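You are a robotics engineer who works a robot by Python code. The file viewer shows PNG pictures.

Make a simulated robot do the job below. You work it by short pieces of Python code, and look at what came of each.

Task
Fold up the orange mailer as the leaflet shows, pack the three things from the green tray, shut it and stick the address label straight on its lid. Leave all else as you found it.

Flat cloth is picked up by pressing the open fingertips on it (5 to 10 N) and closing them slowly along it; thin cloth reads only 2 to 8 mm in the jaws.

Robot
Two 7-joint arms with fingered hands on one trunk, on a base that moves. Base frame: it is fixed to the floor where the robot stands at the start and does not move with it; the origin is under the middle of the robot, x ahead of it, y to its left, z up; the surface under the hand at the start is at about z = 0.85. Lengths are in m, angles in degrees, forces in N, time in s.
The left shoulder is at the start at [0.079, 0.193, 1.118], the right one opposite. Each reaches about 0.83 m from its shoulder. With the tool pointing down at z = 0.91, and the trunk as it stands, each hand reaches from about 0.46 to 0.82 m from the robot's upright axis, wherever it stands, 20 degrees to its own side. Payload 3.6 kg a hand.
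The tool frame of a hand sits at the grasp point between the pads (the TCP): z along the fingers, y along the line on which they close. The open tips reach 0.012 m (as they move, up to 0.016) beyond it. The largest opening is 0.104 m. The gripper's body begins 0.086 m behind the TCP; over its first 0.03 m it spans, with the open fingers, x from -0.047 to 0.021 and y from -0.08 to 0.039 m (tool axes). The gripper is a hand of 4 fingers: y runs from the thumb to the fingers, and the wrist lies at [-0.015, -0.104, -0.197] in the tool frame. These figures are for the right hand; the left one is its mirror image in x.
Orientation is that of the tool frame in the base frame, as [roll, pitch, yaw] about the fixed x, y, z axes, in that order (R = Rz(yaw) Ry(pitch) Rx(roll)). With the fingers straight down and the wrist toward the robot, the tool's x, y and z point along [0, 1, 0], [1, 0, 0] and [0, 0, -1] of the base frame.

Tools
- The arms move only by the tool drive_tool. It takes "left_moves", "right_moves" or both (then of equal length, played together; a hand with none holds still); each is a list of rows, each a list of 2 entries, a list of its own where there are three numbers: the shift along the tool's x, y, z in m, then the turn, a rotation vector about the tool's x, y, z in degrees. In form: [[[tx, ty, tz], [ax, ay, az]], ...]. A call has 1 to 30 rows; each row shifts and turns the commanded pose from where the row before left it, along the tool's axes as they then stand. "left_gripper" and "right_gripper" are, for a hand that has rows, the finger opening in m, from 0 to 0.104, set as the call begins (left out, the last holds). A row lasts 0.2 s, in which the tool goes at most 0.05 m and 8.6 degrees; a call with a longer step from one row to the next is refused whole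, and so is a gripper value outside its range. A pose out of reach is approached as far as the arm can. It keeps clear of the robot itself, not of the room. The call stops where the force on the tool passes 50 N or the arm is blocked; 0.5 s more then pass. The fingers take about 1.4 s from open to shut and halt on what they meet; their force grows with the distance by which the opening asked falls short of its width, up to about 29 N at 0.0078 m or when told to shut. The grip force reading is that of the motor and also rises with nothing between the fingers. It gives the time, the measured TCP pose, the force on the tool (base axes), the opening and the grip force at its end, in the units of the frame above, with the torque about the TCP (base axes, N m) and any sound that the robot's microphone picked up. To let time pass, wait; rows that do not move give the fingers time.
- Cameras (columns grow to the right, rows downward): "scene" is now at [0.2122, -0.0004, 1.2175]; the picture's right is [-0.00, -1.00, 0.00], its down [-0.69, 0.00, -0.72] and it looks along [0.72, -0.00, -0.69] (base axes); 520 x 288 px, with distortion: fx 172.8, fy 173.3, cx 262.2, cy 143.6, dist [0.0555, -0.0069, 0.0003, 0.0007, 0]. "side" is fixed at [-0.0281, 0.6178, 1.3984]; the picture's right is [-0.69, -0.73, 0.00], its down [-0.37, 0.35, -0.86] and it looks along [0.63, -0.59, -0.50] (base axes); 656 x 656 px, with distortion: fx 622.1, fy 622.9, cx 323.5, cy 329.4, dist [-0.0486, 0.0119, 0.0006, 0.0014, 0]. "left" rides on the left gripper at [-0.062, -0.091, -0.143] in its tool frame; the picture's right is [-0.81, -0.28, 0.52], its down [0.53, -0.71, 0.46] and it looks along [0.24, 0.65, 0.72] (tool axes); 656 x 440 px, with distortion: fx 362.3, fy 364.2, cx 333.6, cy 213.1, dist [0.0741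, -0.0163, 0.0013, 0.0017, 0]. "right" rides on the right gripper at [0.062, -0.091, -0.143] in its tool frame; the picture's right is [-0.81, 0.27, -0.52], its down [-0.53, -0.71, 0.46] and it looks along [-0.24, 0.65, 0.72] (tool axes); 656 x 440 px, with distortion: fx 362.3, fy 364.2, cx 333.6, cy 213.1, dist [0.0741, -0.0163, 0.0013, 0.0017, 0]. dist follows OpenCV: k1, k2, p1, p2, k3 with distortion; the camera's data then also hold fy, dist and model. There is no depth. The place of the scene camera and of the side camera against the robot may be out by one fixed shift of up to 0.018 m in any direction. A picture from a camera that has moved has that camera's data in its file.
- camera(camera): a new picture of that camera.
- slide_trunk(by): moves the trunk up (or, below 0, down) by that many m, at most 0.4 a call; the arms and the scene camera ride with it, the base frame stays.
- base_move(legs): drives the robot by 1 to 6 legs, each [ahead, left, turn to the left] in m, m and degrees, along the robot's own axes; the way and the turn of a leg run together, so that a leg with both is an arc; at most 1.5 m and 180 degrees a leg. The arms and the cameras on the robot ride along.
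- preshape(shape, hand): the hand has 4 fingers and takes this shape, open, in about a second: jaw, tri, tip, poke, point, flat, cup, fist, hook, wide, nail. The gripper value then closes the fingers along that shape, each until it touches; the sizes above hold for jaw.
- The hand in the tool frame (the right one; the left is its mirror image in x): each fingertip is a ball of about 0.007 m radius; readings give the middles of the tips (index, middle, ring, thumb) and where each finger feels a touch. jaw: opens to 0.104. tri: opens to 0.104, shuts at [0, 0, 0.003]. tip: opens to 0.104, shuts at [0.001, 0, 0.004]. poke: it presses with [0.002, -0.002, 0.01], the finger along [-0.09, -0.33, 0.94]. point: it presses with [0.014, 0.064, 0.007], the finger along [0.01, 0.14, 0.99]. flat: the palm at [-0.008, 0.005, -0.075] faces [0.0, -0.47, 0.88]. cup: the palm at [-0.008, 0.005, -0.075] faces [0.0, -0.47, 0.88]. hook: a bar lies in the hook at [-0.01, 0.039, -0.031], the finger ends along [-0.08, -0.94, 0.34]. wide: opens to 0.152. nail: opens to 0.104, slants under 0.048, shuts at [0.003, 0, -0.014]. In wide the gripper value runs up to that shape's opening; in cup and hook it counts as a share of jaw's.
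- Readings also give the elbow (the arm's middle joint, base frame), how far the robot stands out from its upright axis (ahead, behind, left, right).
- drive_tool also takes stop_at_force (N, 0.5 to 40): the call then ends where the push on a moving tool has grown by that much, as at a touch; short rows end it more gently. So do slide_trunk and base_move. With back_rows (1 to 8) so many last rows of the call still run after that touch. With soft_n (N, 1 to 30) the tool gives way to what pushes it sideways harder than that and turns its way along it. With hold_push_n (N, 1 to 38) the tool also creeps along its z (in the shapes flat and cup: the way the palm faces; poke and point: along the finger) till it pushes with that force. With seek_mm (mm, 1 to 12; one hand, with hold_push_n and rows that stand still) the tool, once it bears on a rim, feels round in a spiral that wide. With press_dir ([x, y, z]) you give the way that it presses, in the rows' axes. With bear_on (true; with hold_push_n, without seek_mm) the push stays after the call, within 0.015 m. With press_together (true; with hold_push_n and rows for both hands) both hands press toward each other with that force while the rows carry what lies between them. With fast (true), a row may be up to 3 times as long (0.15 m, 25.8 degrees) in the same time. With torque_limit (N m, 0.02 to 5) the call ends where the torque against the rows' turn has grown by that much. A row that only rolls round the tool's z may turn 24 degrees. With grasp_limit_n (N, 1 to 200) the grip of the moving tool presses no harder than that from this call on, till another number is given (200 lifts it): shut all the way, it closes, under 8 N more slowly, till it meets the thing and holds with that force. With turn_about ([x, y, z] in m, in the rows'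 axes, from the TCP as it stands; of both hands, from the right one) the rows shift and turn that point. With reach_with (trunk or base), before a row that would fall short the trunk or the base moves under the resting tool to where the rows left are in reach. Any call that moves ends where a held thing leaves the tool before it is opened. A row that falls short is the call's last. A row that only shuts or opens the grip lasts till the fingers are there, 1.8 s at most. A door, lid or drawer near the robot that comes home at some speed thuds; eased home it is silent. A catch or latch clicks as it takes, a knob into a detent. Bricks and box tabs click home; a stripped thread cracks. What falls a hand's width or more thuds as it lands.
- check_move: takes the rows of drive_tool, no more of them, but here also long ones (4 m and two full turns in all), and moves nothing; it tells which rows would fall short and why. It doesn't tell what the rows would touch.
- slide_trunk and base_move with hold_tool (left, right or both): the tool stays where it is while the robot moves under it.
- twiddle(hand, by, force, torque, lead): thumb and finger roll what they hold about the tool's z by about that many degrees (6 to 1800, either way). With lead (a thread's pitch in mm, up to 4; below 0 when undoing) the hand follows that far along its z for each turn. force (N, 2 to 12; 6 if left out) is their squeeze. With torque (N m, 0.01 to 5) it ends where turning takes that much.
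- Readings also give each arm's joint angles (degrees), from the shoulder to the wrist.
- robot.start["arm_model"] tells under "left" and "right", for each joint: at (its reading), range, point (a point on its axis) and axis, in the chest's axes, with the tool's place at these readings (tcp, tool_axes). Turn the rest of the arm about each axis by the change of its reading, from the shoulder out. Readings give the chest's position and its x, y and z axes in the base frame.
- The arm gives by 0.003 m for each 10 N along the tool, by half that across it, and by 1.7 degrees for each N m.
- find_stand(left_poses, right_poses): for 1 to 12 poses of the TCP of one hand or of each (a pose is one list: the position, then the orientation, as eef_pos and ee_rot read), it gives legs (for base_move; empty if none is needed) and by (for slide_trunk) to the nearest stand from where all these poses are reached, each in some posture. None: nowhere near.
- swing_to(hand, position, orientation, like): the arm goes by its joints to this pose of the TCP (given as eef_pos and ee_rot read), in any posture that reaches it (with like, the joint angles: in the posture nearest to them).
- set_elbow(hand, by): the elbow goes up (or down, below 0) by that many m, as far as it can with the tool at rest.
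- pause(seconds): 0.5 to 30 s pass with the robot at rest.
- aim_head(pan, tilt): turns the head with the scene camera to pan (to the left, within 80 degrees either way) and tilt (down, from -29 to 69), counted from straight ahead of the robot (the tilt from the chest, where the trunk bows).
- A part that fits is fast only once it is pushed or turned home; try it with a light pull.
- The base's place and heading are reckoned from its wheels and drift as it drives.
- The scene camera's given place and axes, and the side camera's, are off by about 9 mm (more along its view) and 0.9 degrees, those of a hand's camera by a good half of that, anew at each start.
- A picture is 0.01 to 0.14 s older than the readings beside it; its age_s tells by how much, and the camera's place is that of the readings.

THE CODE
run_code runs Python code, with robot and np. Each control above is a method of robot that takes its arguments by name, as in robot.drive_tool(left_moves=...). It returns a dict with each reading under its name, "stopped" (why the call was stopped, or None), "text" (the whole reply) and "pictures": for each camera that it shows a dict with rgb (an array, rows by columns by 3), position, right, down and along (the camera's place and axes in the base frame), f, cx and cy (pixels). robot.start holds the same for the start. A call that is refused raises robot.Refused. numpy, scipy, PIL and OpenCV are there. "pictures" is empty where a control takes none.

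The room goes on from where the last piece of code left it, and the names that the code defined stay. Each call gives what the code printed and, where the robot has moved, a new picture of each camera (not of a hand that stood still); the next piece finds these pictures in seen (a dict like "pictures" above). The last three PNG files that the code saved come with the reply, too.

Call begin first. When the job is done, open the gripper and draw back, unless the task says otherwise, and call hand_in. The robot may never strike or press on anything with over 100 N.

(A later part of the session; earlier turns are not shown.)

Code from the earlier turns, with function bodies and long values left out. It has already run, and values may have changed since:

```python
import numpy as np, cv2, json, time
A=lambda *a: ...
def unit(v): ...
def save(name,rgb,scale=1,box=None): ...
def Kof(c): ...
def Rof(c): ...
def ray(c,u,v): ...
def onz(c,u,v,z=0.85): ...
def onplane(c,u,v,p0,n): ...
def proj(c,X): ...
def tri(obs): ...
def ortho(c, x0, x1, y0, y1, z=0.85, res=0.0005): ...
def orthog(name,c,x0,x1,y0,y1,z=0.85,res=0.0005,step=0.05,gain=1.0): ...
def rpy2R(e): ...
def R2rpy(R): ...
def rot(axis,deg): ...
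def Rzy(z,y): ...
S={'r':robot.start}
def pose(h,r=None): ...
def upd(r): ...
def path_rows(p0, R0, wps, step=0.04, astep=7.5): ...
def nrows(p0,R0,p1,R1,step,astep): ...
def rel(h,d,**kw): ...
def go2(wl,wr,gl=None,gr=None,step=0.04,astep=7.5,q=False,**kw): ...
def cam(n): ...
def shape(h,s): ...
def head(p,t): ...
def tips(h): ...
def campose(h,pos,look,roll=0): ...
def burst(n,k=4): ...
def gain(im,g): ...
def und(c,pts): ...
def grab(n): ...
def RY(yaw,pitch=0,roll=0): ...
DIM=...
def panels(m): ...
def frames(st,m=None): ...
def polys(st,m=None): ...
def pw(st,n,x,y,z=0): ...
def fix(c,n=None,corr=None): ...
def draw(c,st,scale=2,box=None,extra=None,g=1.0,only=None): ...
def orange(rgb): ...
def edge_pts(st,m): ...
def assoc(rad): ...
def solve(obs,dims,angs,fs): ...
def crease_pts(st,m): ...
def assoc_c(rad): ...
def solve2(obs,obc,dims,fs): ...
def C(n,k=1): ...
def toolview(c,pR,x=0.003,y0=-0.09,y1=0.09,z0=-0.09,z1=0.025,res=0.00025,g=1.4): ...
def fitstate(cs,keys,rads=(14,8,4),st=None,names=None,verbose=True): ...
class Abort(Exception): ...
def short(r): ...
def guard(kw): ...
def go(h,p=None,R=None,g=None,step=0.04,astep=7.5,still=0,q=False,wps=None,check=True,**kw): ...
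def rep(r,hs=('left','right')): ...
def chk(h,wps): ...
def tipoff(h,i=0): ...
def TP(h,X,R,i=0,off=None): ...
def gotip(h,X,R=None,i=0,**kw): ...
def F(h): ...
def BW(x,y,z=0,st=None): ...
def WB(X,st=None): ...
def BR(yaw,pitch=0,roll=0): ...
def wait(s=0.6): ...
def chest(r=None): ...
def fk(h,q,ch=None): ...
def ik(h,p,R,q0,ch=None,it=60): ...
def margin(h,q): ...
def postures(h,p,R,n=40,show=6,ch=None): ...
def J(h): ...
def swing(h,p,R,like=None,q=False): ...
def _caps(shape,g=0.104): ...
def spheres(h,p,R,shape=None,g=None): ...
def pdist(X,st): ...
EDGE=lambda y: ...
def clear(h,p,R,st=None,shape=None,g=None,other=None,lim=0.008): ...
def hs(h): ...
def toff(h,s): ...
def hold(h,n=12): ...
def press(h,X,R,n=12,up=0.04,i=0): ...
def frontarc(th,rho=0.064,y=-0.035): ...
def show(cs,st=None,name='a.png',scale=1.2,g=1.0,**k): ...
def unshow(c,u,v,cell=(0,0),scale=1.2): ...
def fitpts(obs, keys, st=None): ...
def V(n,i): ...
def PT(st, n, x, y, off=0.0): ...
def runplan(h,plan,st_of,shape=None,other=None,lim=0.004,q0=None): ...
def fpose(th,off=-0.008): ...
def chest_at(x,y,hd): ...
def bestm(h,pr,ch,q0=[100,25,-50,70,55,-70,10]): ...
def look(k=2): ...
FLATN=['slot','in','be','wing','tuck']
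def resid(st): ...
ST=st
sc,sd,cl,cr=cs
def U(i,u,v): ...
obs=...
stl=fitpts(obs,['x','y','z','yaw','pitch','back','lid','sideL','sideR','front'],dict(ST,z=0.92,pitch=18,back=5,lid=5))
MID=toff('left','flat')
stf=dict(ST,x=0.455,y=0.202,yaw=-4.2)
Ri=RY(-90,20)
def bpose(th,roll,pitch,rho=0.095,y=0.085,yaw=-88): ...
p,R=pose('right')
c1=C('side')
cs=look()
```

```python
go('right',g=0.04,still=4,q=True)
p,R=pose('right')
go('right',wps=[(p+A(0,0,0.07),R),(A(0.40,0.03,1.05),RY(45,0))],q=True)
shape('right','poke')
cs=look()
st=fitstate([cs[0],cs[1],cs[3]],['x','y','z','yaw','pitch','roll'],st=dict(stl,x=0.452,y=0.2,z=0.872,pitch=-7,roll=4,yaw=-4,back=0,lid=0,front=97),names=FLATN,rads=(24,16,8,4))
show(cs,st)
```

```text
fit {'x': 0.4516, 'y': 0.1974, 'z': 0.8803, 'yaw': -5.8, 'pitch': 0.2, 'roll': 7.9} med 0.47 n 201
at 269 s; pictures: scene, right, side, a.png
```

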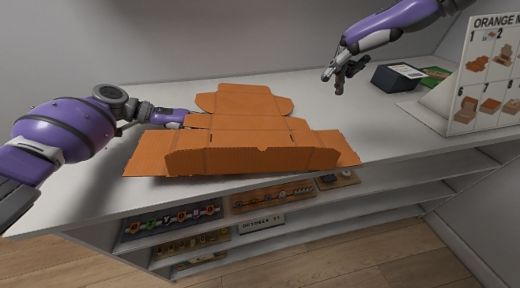

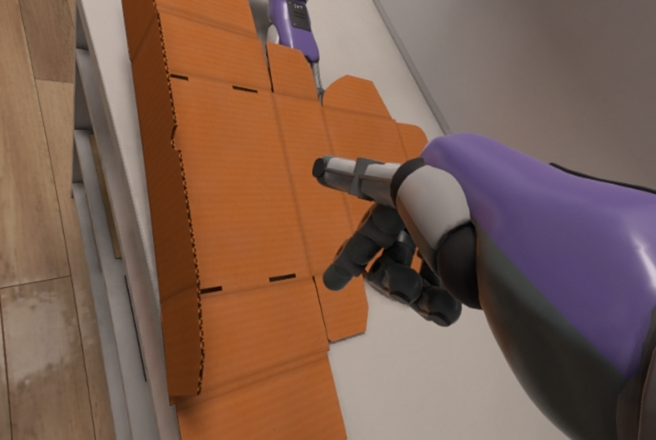

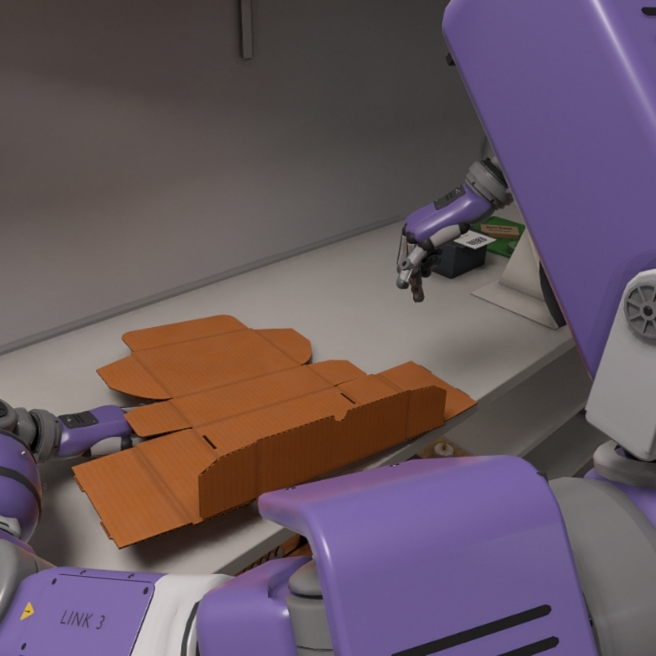

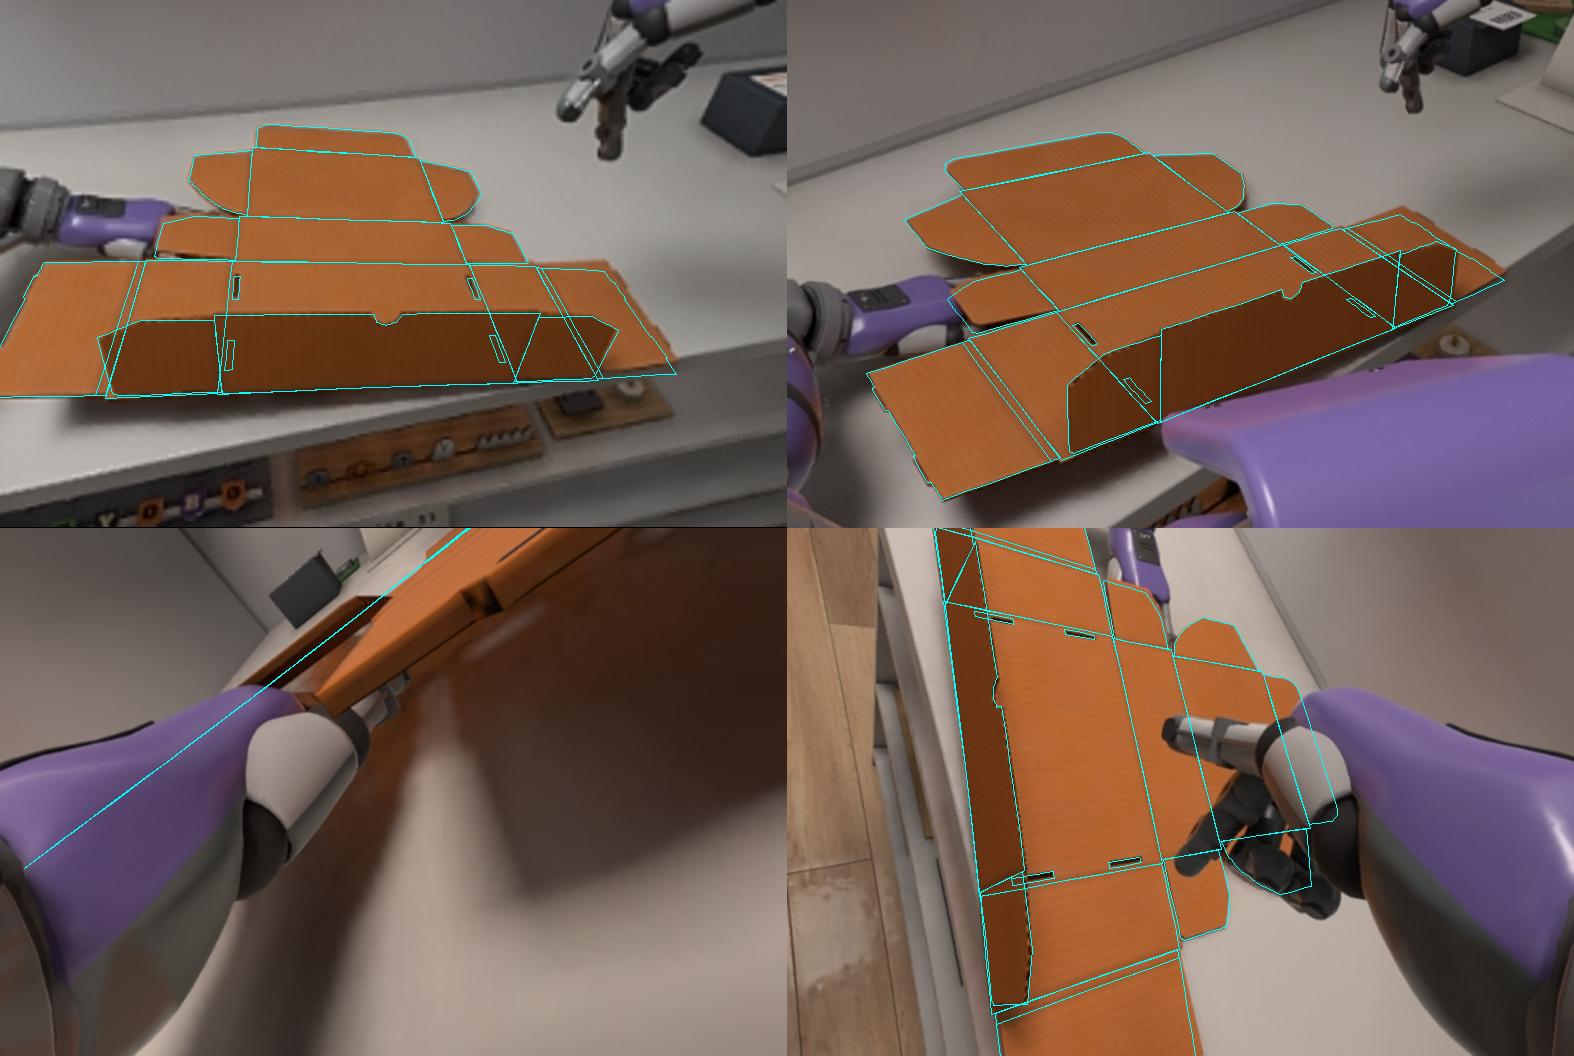

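```python
print(S['r']['right_fingertips']); wait(1.0); print(S['r']['right_fingertips'],S['r']['right_shape'])
stf=dict(ST,x=0.4516,y=0.198,yaw=-5.8,front=97)
Rh=RY(70,10); Xh=BW(0.0,0.04,0.007,stf)
runplan('right',[(t,TP('right',Xh,Rh,off=toff('right','poke'))) for t in (0,60,80,90,100)],lambda t:dict(stf,back=t),shape='poke',lim=0.01)
```

```text
[[0.0006, 0.0134, 0.0058], [-0.0088, -0.0031, -0.0425], [-0.0255, -0.0072, -0.0504], [0.0357, 0.0389, -0.0302]]
[[0.0039, -0.0107, -0.0014], [-0.0092, -0.0032, -0.0471], [-0.0245, -0.007, -0.0552], [0.016, 0.0105, -0.0394]] poke
0 m34  [ 0.17 -0.03  1.01] ['floor/itip -0', 'table/itip 1']
60 m34  [ 0.17 -0.03  1.01] ['floor/itip -0', 'table/itip 1']
80 m34  [ 0.17 -0.03  1.01] ['floor/itip -0', 'table/itip 1']
90 m34  [ 0.17 -0.03  1.01] ['floor/itip -0', 'table/itip 1']
100 m34  [ 0.17 -0.03  1.01] ['floor/itip -0', 'lid/palm 10', 'table/itip 1']
at 270 s; pictures: scene, side
```

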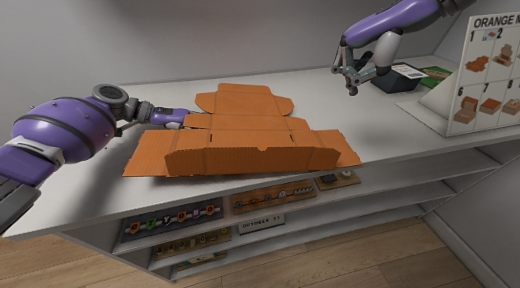

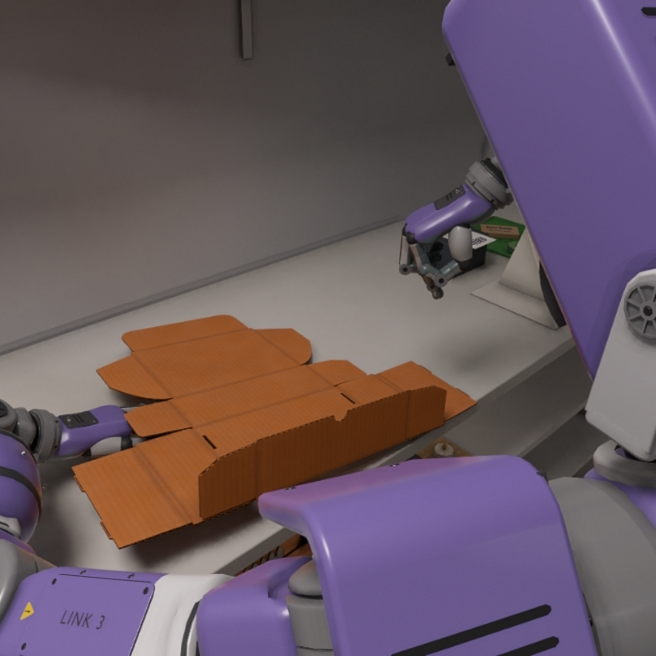

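```python
for i in range(3): wait(1.0); print(S['r']['right_fingertips'])
def shape(h,s,w=1.5):
    r=upd(robot.preshape(shape=s,hand=h))
    if w: wait(w)
gotip('right',Xh+A(0,-0.02,0.12),Rh,q=True)
gotip('right',Xh+A(0,0,0.045),Rh,q=True)
for dz in (0.025,0.012,0.004):
    r=gotip('right',Xh+A(0,0,dz),Rh,step=0.004,still=3,stop_at_force=15,q=True)
    print(dz,r.get('right_mean force'),r.get('left_mean force'),r.get('left_touch'))
    if r['stopped']: break
show(look(1),dict(stf,back=25))
```

```text
[[0.0042, -0.0118, -0.002], [-0.0092, -0.0032, -0.0471], [-0.0245, -0.007, -0.0552], [0.016, 0.0103, -0.0403]]
[[0.0048, -0.012, -0.0019], [-0.0092, -0.0032, -0.0471], [-0.0245, -0.007, -0.0552], [0.016, 0.0103, -0.0403]]
[[0.0048, -0.012, -0.0019], [-0.0092, -0.0032, -0.0471], [-0.0245, -0.007, -0.0552], [0.016, 0.0103, -0.0403]]
0.025 [-0.07, 0.12, 0.73] [-0.05, 0.05, -0.96] [None, [0.0091, 0.0634, -0.0658], None, None]
0.012 [-0.83, -1.0, 3.69] [0.16, 0.33, -2.18] [[-0.0138, 0.092, -0.0477], None, None, None]
0.004 [1.29, 0.53, 13.75] [1.24, 1.03, -5.67] [[-0.0147, 0.0888, -0.0408], None, None, None]
at 282 s; pictures: scene, right, left, side, a.png
```

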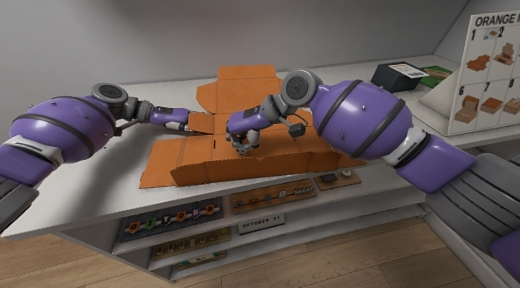

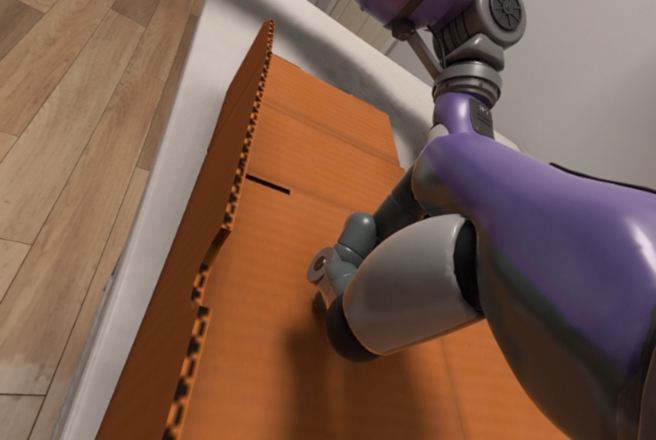

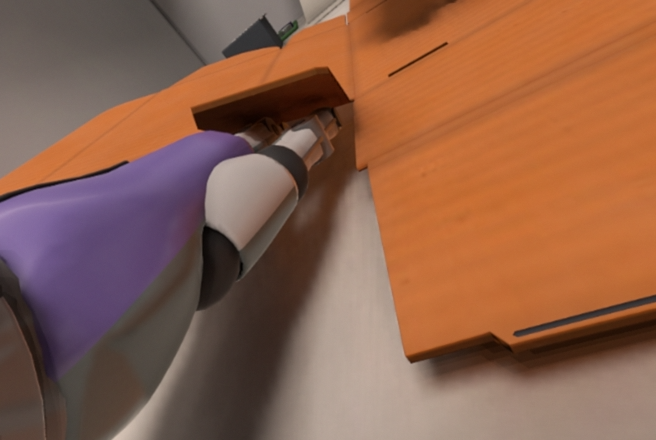

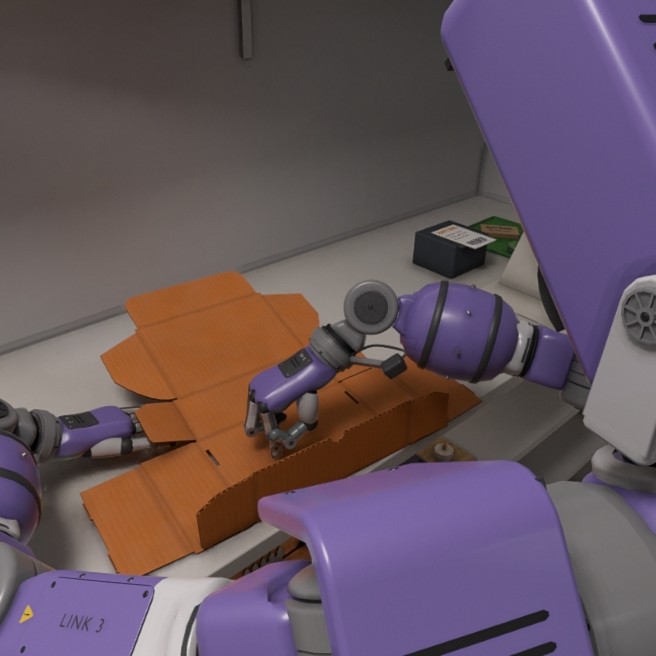

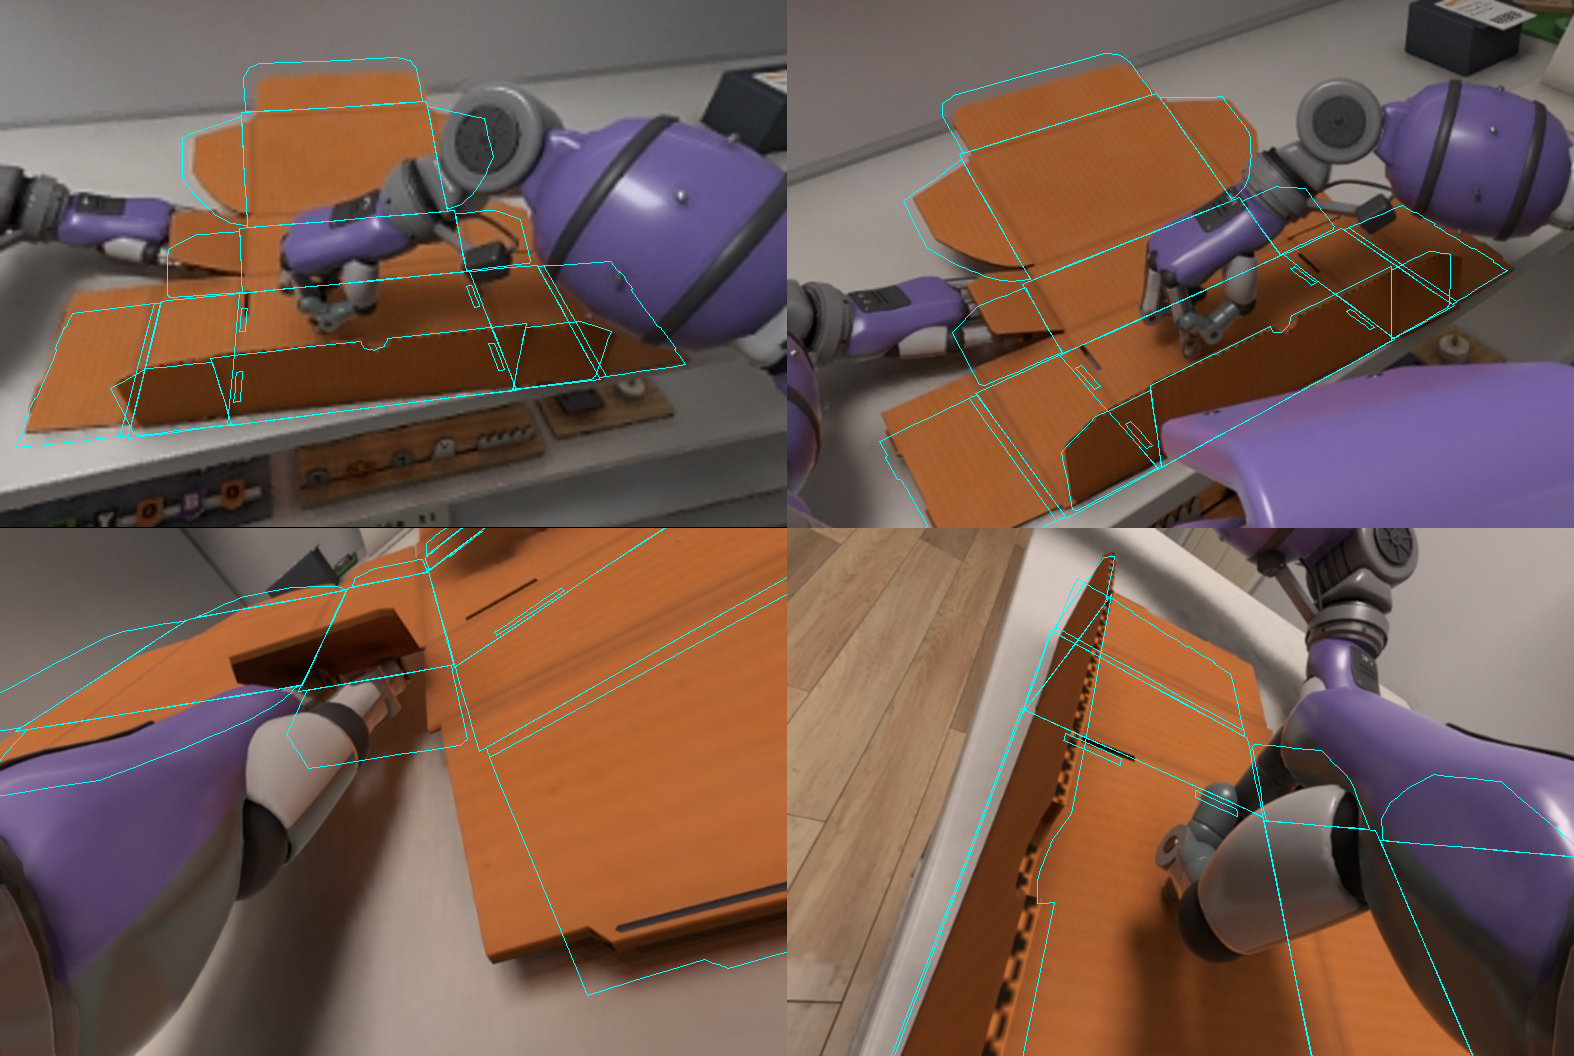

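```python
hold('right',28); hold('right',28); print(tips('right'),S['r']['right_fingertips'],S['r'].get('left_mean force'))
cs=look()
st=fitstate(cs[:2],['x','y','yaw','back','lid'],st=dict(stf,x=0.456,y=0.195,yaw=-7,back=28,lid=-3),names=['in','wing','tuck'],rads=(16,8,4))
show(cs,st)
```

```text
right [0.4608, 0.2384, 0.8631] [169.5, 0.0, 159.7] F [-2.7, -6.9, 26.1] w 0.0 g 0.0
  * left_mean force : [1.25, 3.3, -8.83]
  * left_touch : [[-0.0161, 0.0908, -0.0391], None, None, [-0.0503, 0.063, -0.0476]]
  * right_mean force : [-0.71, -3.47, 22.43]
  * right_still pressing with : 28
  * right_touch : [[0.0051, 0.0029, 0.0108], None, None, None]
  right [0.4613, 0.2399, 0.863] [169.4, 0.1, 159.7] F [2.0, -1.9, 25.4] w 0.0 g 0.0
  * left_mean force : [1.63, 4.7, -8.09]
  * left_touch : [[-0.0162, 0.0914, -0.0419], None, None, [-0.0483, 0.0628, -0.0479]]
  * right_mean force : [0.03, -3.4, 27.39]
  * right_still pressing with : 28
  * right_touch : [[0.005, -0.0005, 0.0096], None, None, None]
[[0.4575 0.2396 0.8614]
 [0.4658 0.2257 0.9087]
 [0.4783 0.2155 0.916 ]
 [0.4516 0.2327 0.9033]] [[0.0035, -0.0019, 0.0013], [-0.0092, -0.0032, -0.0471], [-0.0245, -0.007, -0.0552], [0.0065, -0.0025, -0.0415]] [1.63, 4.7, -8.09]
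fit {'x': 0.4552, 'y': 0.1918, 'yaw': -7.7, 'back': 38.5, 'lid': -4.3} med 0.34 n 99
at 285 s; pictures: scene, right, side, a.png
```

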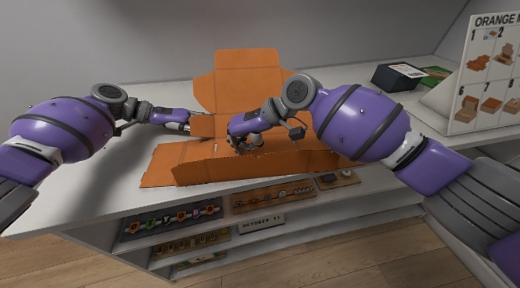

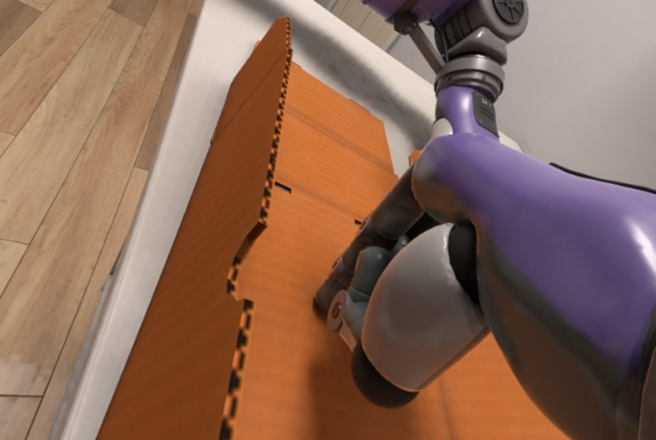

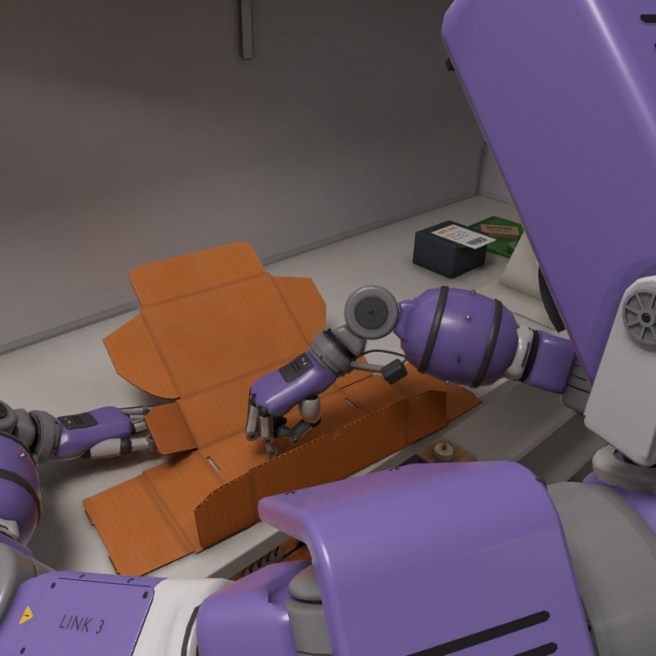

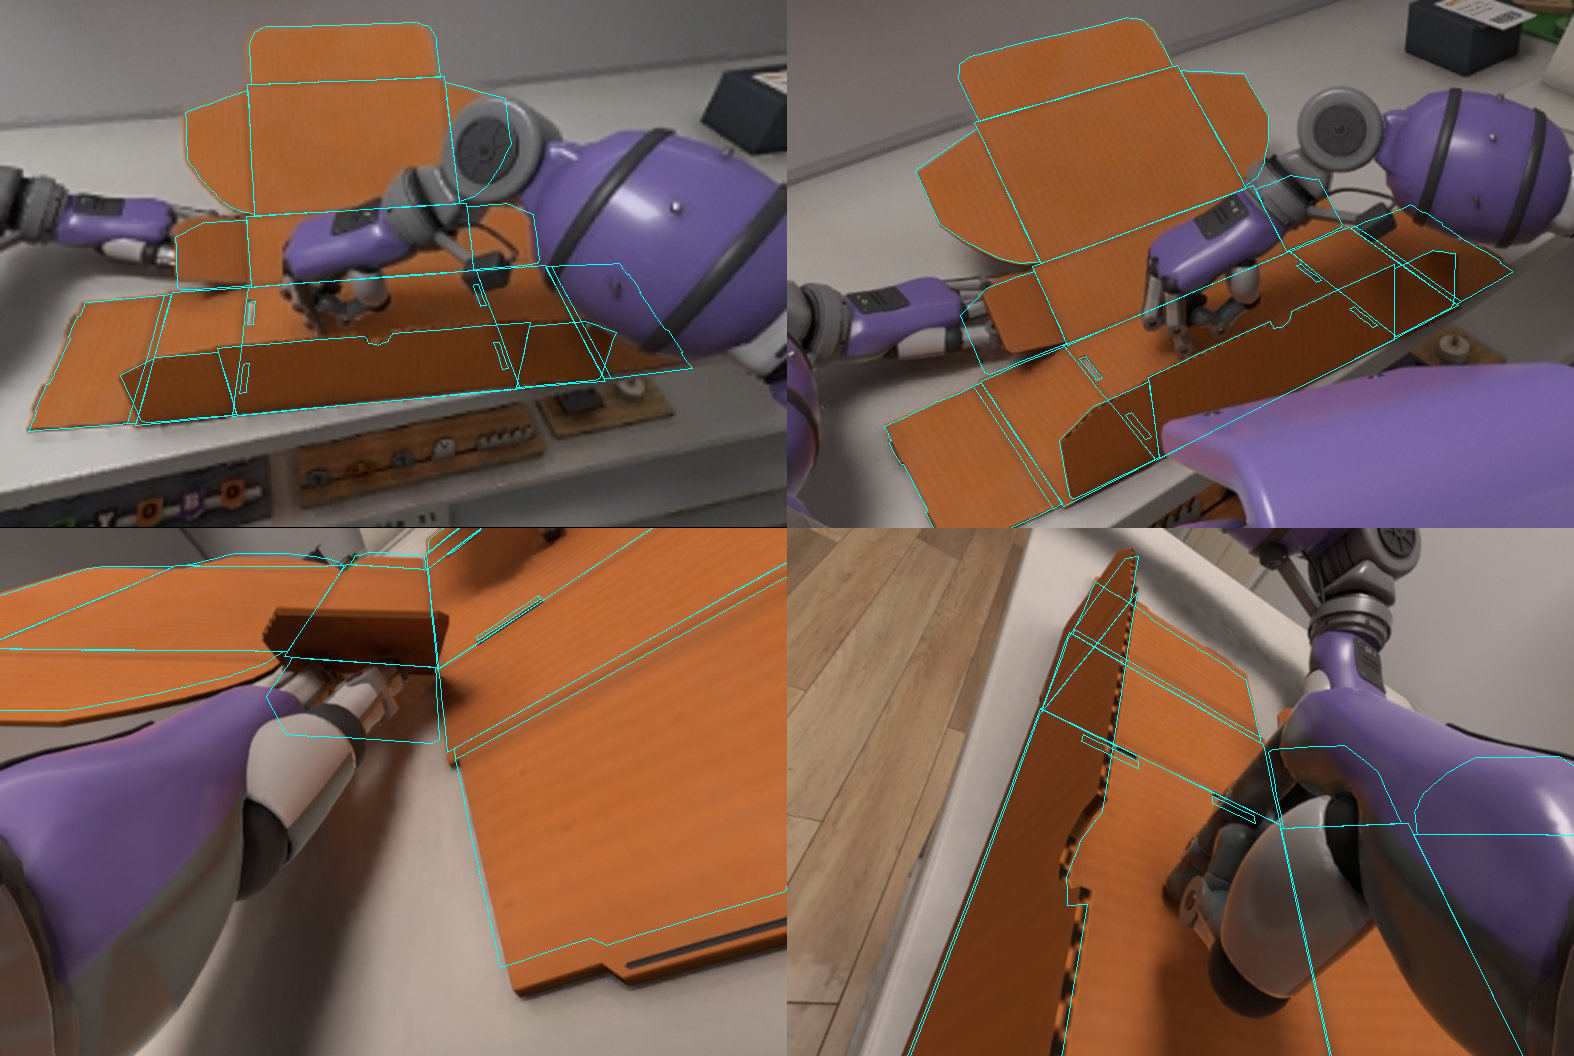

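```python
ST=dict(st,lid=0)
def Rbox(yaw,pitch,roll): return rot(rot([0,0,1],ST['yaw'])@A(0,-1,0),roll)@BR(yaw,pitch)
def score(h,pr,st,shp,tipparts,other=None,g=None):
    X,r,nm=spheres(h,*pr,shp,g); D=pdist(X,st); d=np.min([v for v in D.values()],0)-r
    d=np.minimum(d,np.hypot(np.maximum(EDGE(X[:,1])-X[:,0],0),np.maximum(X[:,2]-0.85,0))-r)
    if other is not None: d=np.minimum(d,(np.linalg.norm(X[:,None]-other[0][None],axis=2)-other[1]).min(1)-r-0.012)
    keep=np.ones(len(X),bool)
    for t in tipparts: keep&=np.linalg.norm(X-(pr[0]+pr[1]@t),axis=1)>0.03
    return d[keep].min()
IDX=A(-0.011,0.093,-0.019)
oth=hs('right')
for shp,off in(('flat',IDX),('point',toff('left','point'))):
  for th in(40,60,80,100,120,138):
    s=dict(ST,back=th); X=PT(s,'back',DIM['d']+0.10,0.085,-0.009); res=[]
    for yaw in(-80,-90,-100):
      for pitch in(10,20,30,40):
        for roll in(0,15,30,45,60):
            pr=TP('left',X,Rbox(yaw,pitch,roll),off=off); sc_=score('left',pr,s,shp,[off,toff('left','flat')] if shp=='flat' else [off])
            res.append((round(sc_*1000),yaw,pitch,roll,pr))
    res.sort(key=lambda x:-x[0]); out=[]
    for x in res[:25]:
        q,e=ik('left',*x[4],J('left'))
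        if e<1e-3 and margin('left',q)>5: out.append(x[:4])
    print(shp,th,out[:6])
```

```text
flat 40 [(-4, -100, 20, 60), (-5, -90, 20, 60), (-7, -80, 10, 30), (-7, -90, 10, 60), (-7, -100, 20, 45), (-8, -80, 10, 60)]
flat 60 [(-4, -90, 30, 0), (-4, -90, 40, 45), (-7, -80, 10, 45), (-7, -80, 40, 0), (-7, -80, 40, 15), (-8, -80, 10, 60)]
flat 80 [(2, -90, 40, 0), (2, -100, 40, 30), (1, -90, 40, 15), (0, -90, 30, 0), (-1, -100, 30, 15), (-2, -100, 40, 45)]
flat 100 [(3, -90, 30, 0), (2, -90, 40, 0), (2, -90, 40, 15), (2, -90, 40, 30), (2, -100, 40, 0), (2, -100, 40, 45)]
flat 120 [(3, -90, 40, 0), (2, -90, 30, 15), (2, -90, 30, 30), (2, -90, 40, 15), (2, -90, 40, 30), (2, -90, 40, 45)]
flat 138 [(3, -90, 30, 45), (3, -90, 40, 0), (3, -90, 40, 15), (2, -80, 30, 0), (2, -90, 30, 30), (2, -90, 40, 30)]
point 40 [(3, -80, 10, 30), (3, -90, 10, 45), (3, -100, 10, 45), (2, -80, 10, 45), (2, -100, 10, 60), (1, -90, 10, 30)]
point 60 [(3, -80, 10, 60), (3, -90, 10, 60), (3, -100, 10, 60), (1, -80, 10, 45), (-2, -90, 10, 45), (-5, -100, 10, 45)]
point 80 [(0, -80, 10, 60), (0, -100, 30, 0), (-2, -100, 20, 0), (-4, -90, 10, 60), (-4, -100, 40, 15), (-5, -100, 10, 0)]
point 100 [(4, -100, 10, 0), (3, -100, 20, 0), (3, -100, 30, 0), (1, -100, 40, 0), (1, -100, 40, 15), (0, -100, 30, 15)]
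point 120 [(11, -100, 10, 0), (8, -100, 20, 0), (6, -90, 10, 0), (6, -100, 10, 15), (5, -100, 20, 15), (5, -100, 30, 0)]
point 138 [(16, -100, 10, 0), (12, -90, 10, 0), (12, -100, 10, 15), (12, -100, 20, 0), (9, -100, 20, 15), (7, -90, 10, 15)]
at 285 s; pictures: none, as the robot has not moved
```

```python
print(WB(tips('left')))
def bpose(th,pitch,rho=0.115,y=0.08,yaw=-90,roll=0,off=-0.010):
    return TP('left',PT(dict(ST,back=th),'back',DIM['d']+rho,y,off),Rbox(yaw,pitch,roll),off=IDX)
plan=[(38,bpose(24,21,0.09,0.105,-84)),(42,bpose(32,24,0.11,0.09,-87,10)),(55,bpose(48,28,0.115,0.08,-90,15)),(70,bpose(65,30,roll=15)),(85,bpose(80,30,roll=10)),(97,bpose(92,30,roll=10))]
runplan('left',plan,lambda t:dict(ST,back=t),other=oth,lim=0.002)
for t,pr in plan[:4]:
    r=go('left',wps=[pr],step=0.008,astep=3,still=3,q=True); print(t,r.get('left_mean force'),r.get('right_mean force'),r.get('left_touch'))
cs=look(1)
st=fitstate(cs[:2],['x','y','yaw','back','lid'],st=dict(ST,back=70,lid=3),names=['in','wing','tuck'],rads=(20,10,4))
show(cs,st)
```

```text
[[0.1225 0.117  0.0174]
 [0.1462 0.1119 0.0053]
 [0.1664 0.1208 0.0125]
 [0.0892 0.1568 0.0238]]
38 m9 FAIL 0.001 [0.38 0.5  1.04] ['beL/thtip -8', 'beL/thumb -7']
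42 m2 FAIL 0.007 [0.39 0.48 1.06] ['beL/thtip 1', 'wingL/index -0', 'wingL/palm -2', 'wingL/thtip -2']
55 m2  [0.39 0.48 1.07] ['wingL/palm -7', 'wingL/thtip -7', 'wingL/thumb -4']
70 m1 FAIL 0.876 [0.18 0.27 1.34] ['wingL/palm -4', 'wingL/thtip -8', 'wingL/thumb -9']
85 m1 FAIL 0.863 [0.18 0.27 1.34] ['wingL/thtip -5', 'wingL/thumb -9']
97 m1 FAIL 0.849 [0.18 0.27 1.34] ['wingL/thtip -5', 'wingL/thumb -9']
38 [1.22, 1.98, -3.45] [-0.36, -3.19, 27.02] [[-0.0161, 0.0626, -0.0675], None, None, [-0.0494, 0.0624, -0.0474]]
Traceback (most recent call last):
  File "code50", line 8, in <module>
    r=go('left',wps=[pr],step=0.008,astep=3,still=3,q=True); print(t,r.get('left_mean force'),r.get('right_mean force'),r.get('left_touch'))
Abort: left hand would fall short: row 2, 4 (row 2: the arm is stretched; short by 0.004 m and 1.0 degrees; the last pose is in reach with the trunk moved by -0.05 m; with reach_with the robot looks for a place from which the rows are in reach)
at 288 s; pictures: scene, left, side
```

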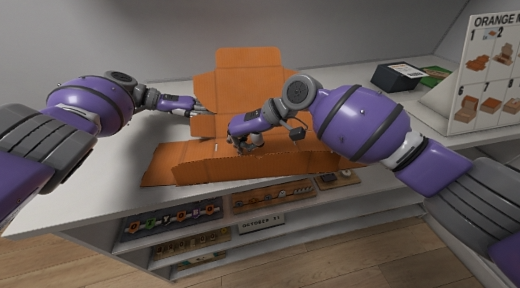

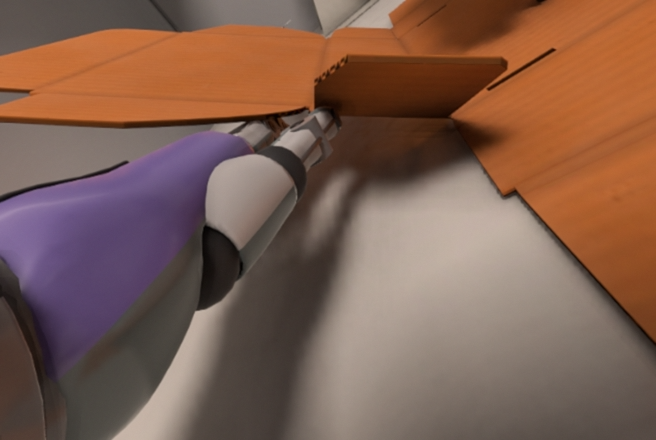

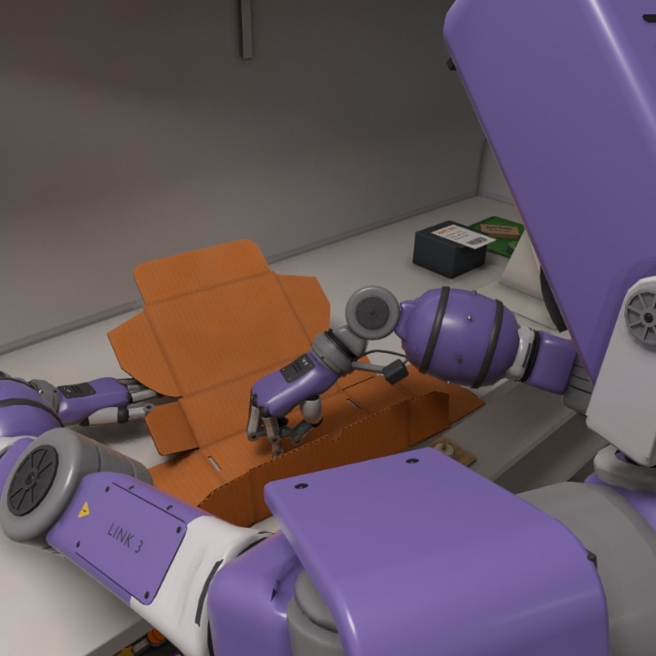

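```python
print(WB(tips('left')),J('left'))
plan=[(45,bpose(34,22,0.095,0.10,-81,12)),(55,bpose(46,23,0.10,0.095,-81,22)),(70,bpose(62,24,0.105,0.09,-82,35)),(85,bpose(78,25,0.105,0.09,-84,45)),(97,bpose(90,25,0.105,0.09,-86,50))]
runplan('left',plan,lambda t:dict(ST,back=t),other=oth,lim=0.002)
chk('left',[p for t,p in plan])
```

```text
[[0.163  0.0996 0.0391]
 [0.1859 0.093  0.0303]
 [0.2059 0.1044 0.0342]
 [0.13   0.1421 0.0415]] [ 97.6  34.4 -39.4  19.4 108.4 -84.7 -95.5]
45 m44  [0.35 0.58 0.99] ['beL/thtip -8', 'beL/thumb -9', 'wingL/index 2']
55 m50  [0.33 0.6  0.98] ['beL/thtip -5', 'beL/thumb -6', 'wingL/index -3', 'wingL/mid -0']
70 m48  [0.31 0.62 0.97] ['beL/thtip -2', 'beL/thumb 0', 'wingL/index -6', 'wingL/mid -1', 'wingL/palm -2', 'wingL/thtip 2']
85 m46  [0.29 0.65 0.97] ['wingL/index -4', 'wingL/palm -1', 'wingL/thtip 2']
97 m45  [0.28 0.66 0.97] ['wingL/index -2', 'wingL/palm -2', 'wingL/thtip 1']
every row is in reach
at 288 s; pictures: scene, left, side
```

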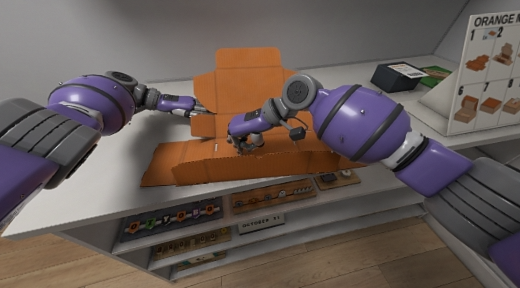

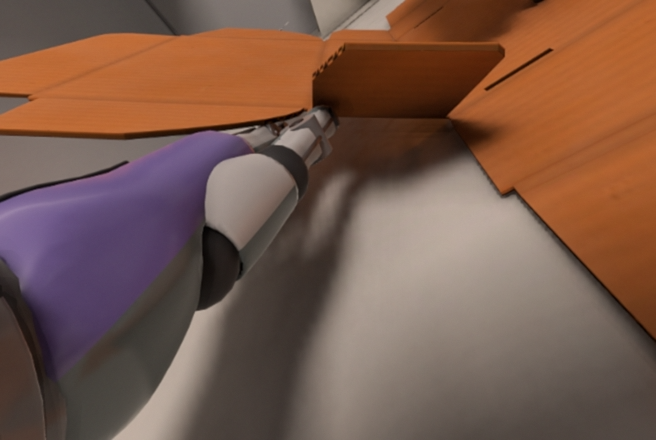

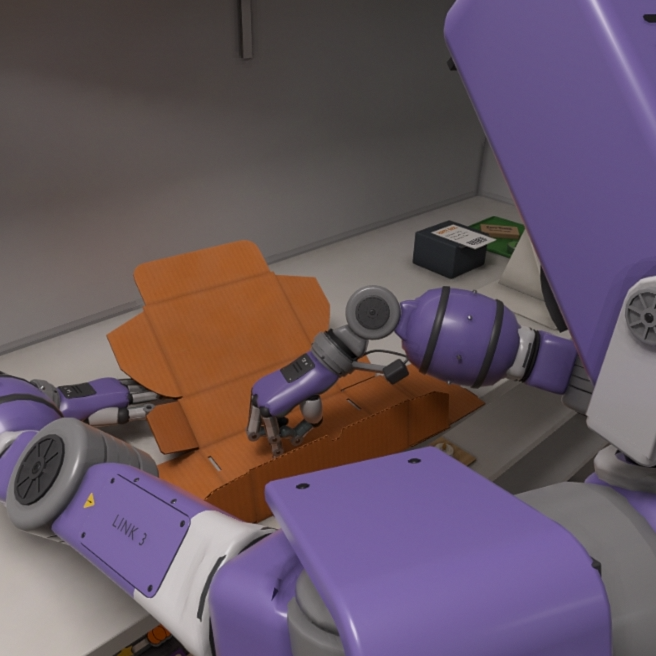

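```python
for t,pr in plan[:4]:
    r=go('left',wps=[pr],step=0.008,astep=3,still=3,q=True); print(t,r.get('left_mean force'),r.get('right_mean force'),r.get('left_touch'),r['left_elbow'])
cs=look(1)
st=fitstate(cs[:2],['x','y','yaw','back','lid'],st=dict(ST,back=80,lid=5),names=['in','wing','tuck'],rads=(20,10,4))
show(cs,st)
```

```text
45 [2.91, 2.53, -2.55] [-3.51, -7.21, 29.11] [[-0.0165, 0.0602, -0.0659], None, None, [-0.0504, 0.0628, -0.048]] [0.3485, 0.5725, 0.9937]
55 [2.76, 3.57, -3.32] [-4.86, -9.26, 29.48] [[-0.0147, 0.051, -0.0718], None, None, [-0.048, 0.0647, -0.0483]] [0.3326, 0.5995, 0.9821]
70 [2.62, 6.33, -3.81] [-4.59, -8.74, 29.45] [[-0.0156, 0.0439, -0.077], None, None, [-0.0428, 0.0594, -0.0476]] [0.3144, 0.6246, 0.9763]
85 [3.83, 7.04, -7.29] [-4.0, -7.26, 29.67] [None, None, None, [-0.0416, 0.0592, -0.0468]] [0.29, 0.6477, 0.9668]
fit {'x': 0.4544, 'y': 0.191, 'yaw': -8.4, 'back': 91.3, 'lid': -2.1} med 0.48 n 102
at 296 s; pictures: scene, left, side, a.png
```

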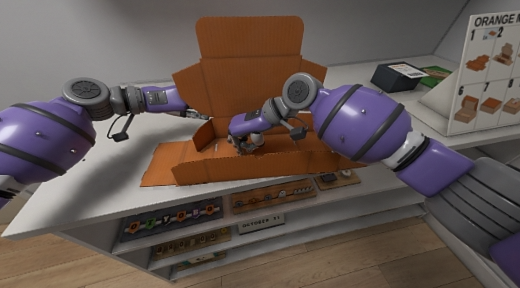

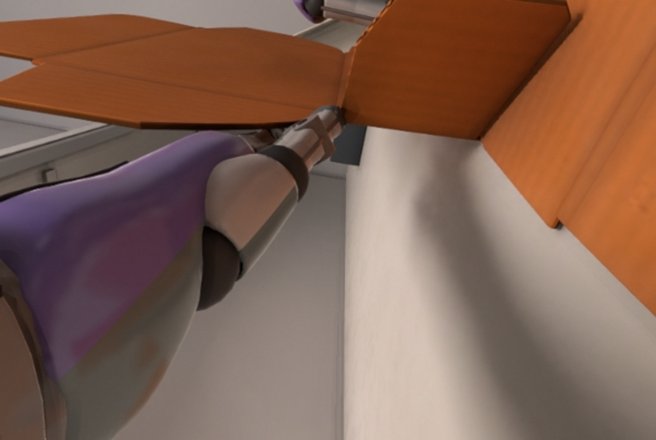

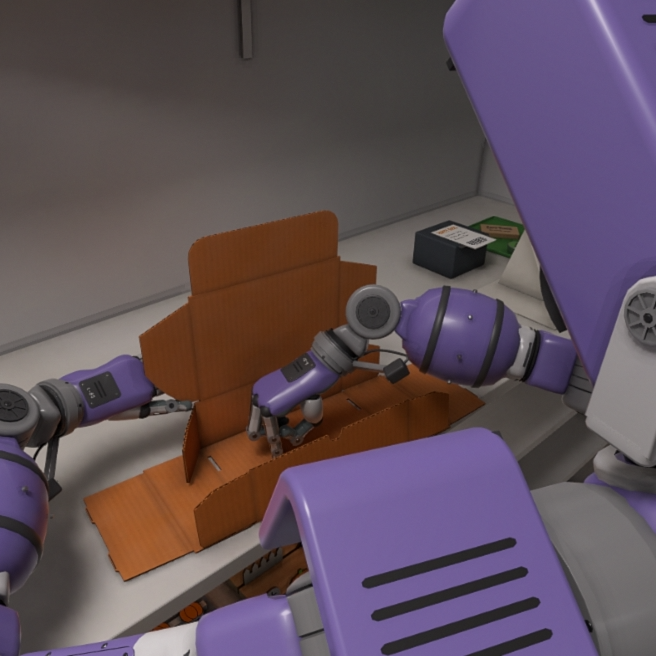

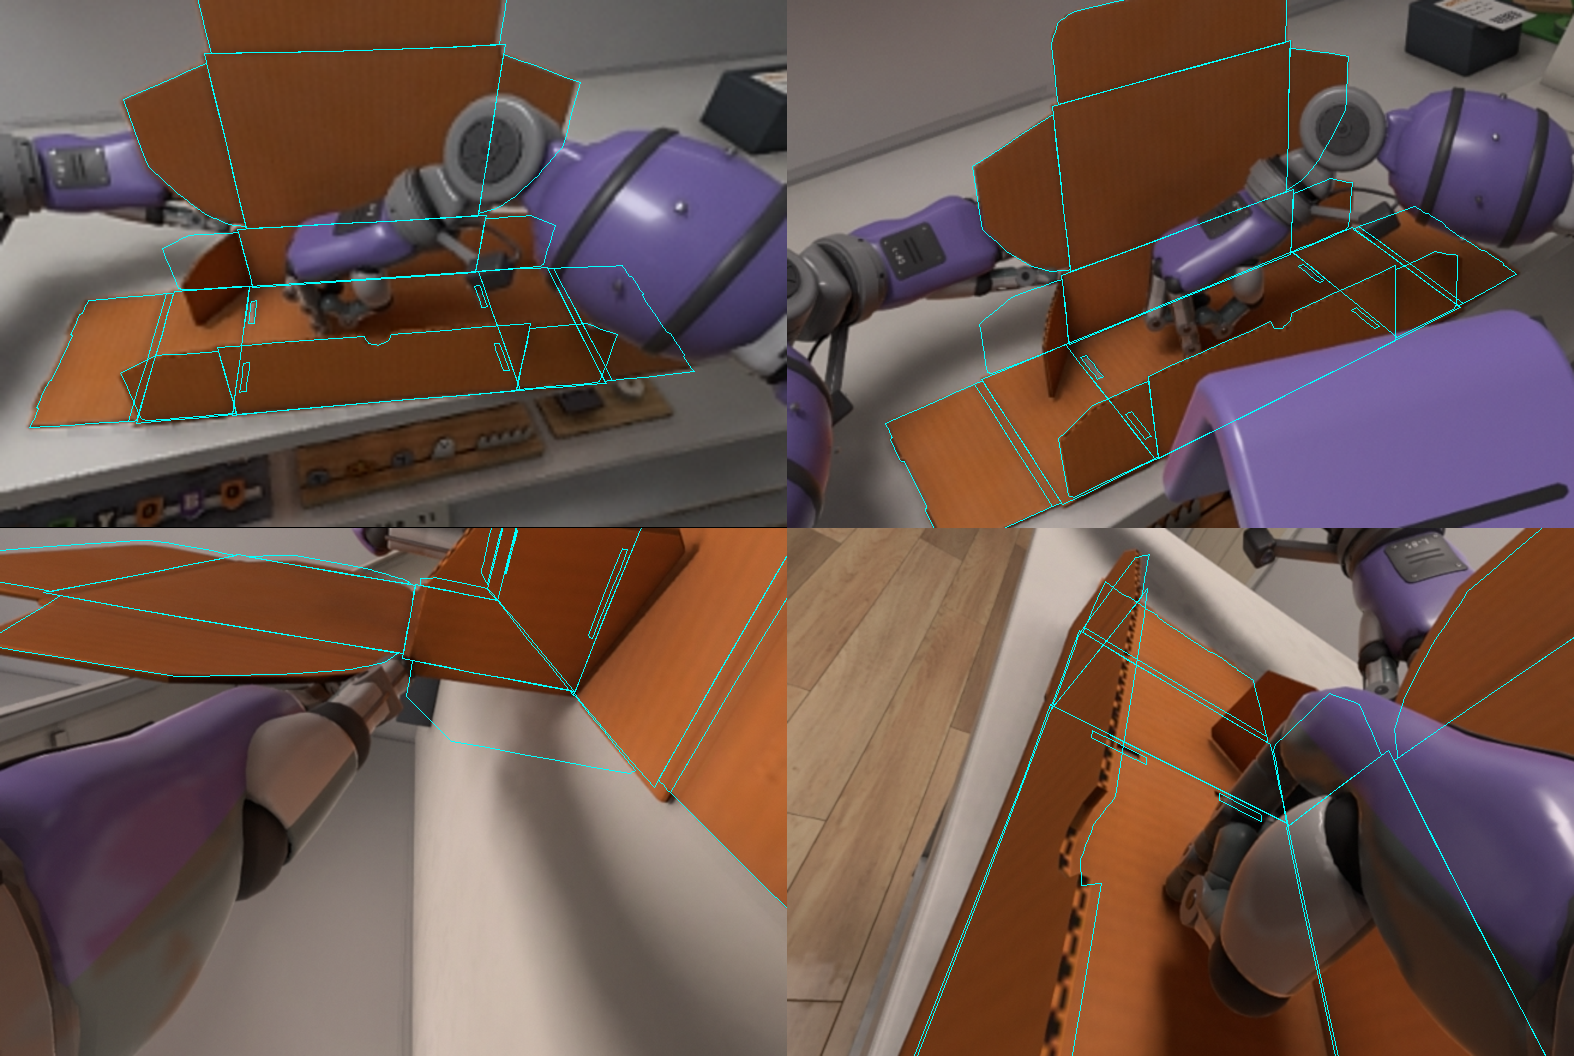

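```python
rel('left',[0.006,0.012,-0.004],step=0.005)
rel('left',[0.012,0.03,-0.005],step=0.008)
rel('left',[0.005,0.07,0.0],step=0.012)
go('left',[0.52,0.50,1.02],RY(-55,0),q=True)
shape('left','point')
cs=look(2)
st=fitstate(cs[:3],['x','y','yaw','back','lid'],st=dict(st,back=50,lid=0),names=['in','wing','tuck'],rads=(24,12,4))
show(cs,dict(st,beL=20))
```

```text
left [0.6311, 0.3465, 0.9107] [149.3, -45.0, 1.0] F [1.3, 1.2, -4.8] w 0.0956 g 0.1
  * left_touch : [[-0.0167, 0.0512, -0.0719], None, None, [-0.0348, 0.0628, -0.0511]]
  * right_still pressing with : 28
  * right_touch : [[0.0047, 0.0032, 0.0095], None, None, None]
  left [0.6451, 0.3766, 0.9041] [149.0, -44.3, 1.4] F [0.5, 0.3, 0.6] w 0.0003 g 0.0
  * left_touch : [[-0.0143, 0.0793, -0.0501], None, None, None]
  * right_still pressing with : 28
  * right_touch : [[0.0044, 0.0027, 0.0094], None, None, None]
  left [0.6498, 0.4455, 0.9036] [149.1, -44.4, 1.5] F [0.4, -1.2, -1.3] w 0.096 g 0.1
  * right_still pressing with : 28
  * right_touch : [[0.005, 0.003, 0.0096], None, None, None]
fit {'x': 0.4529, 'y': 0.1939, 'yaw': -8.2, 'back': 51.4, 'lid': -3.9} med 0.35 n 130
at 307 s; pictures: scene, left, side, a.png
```

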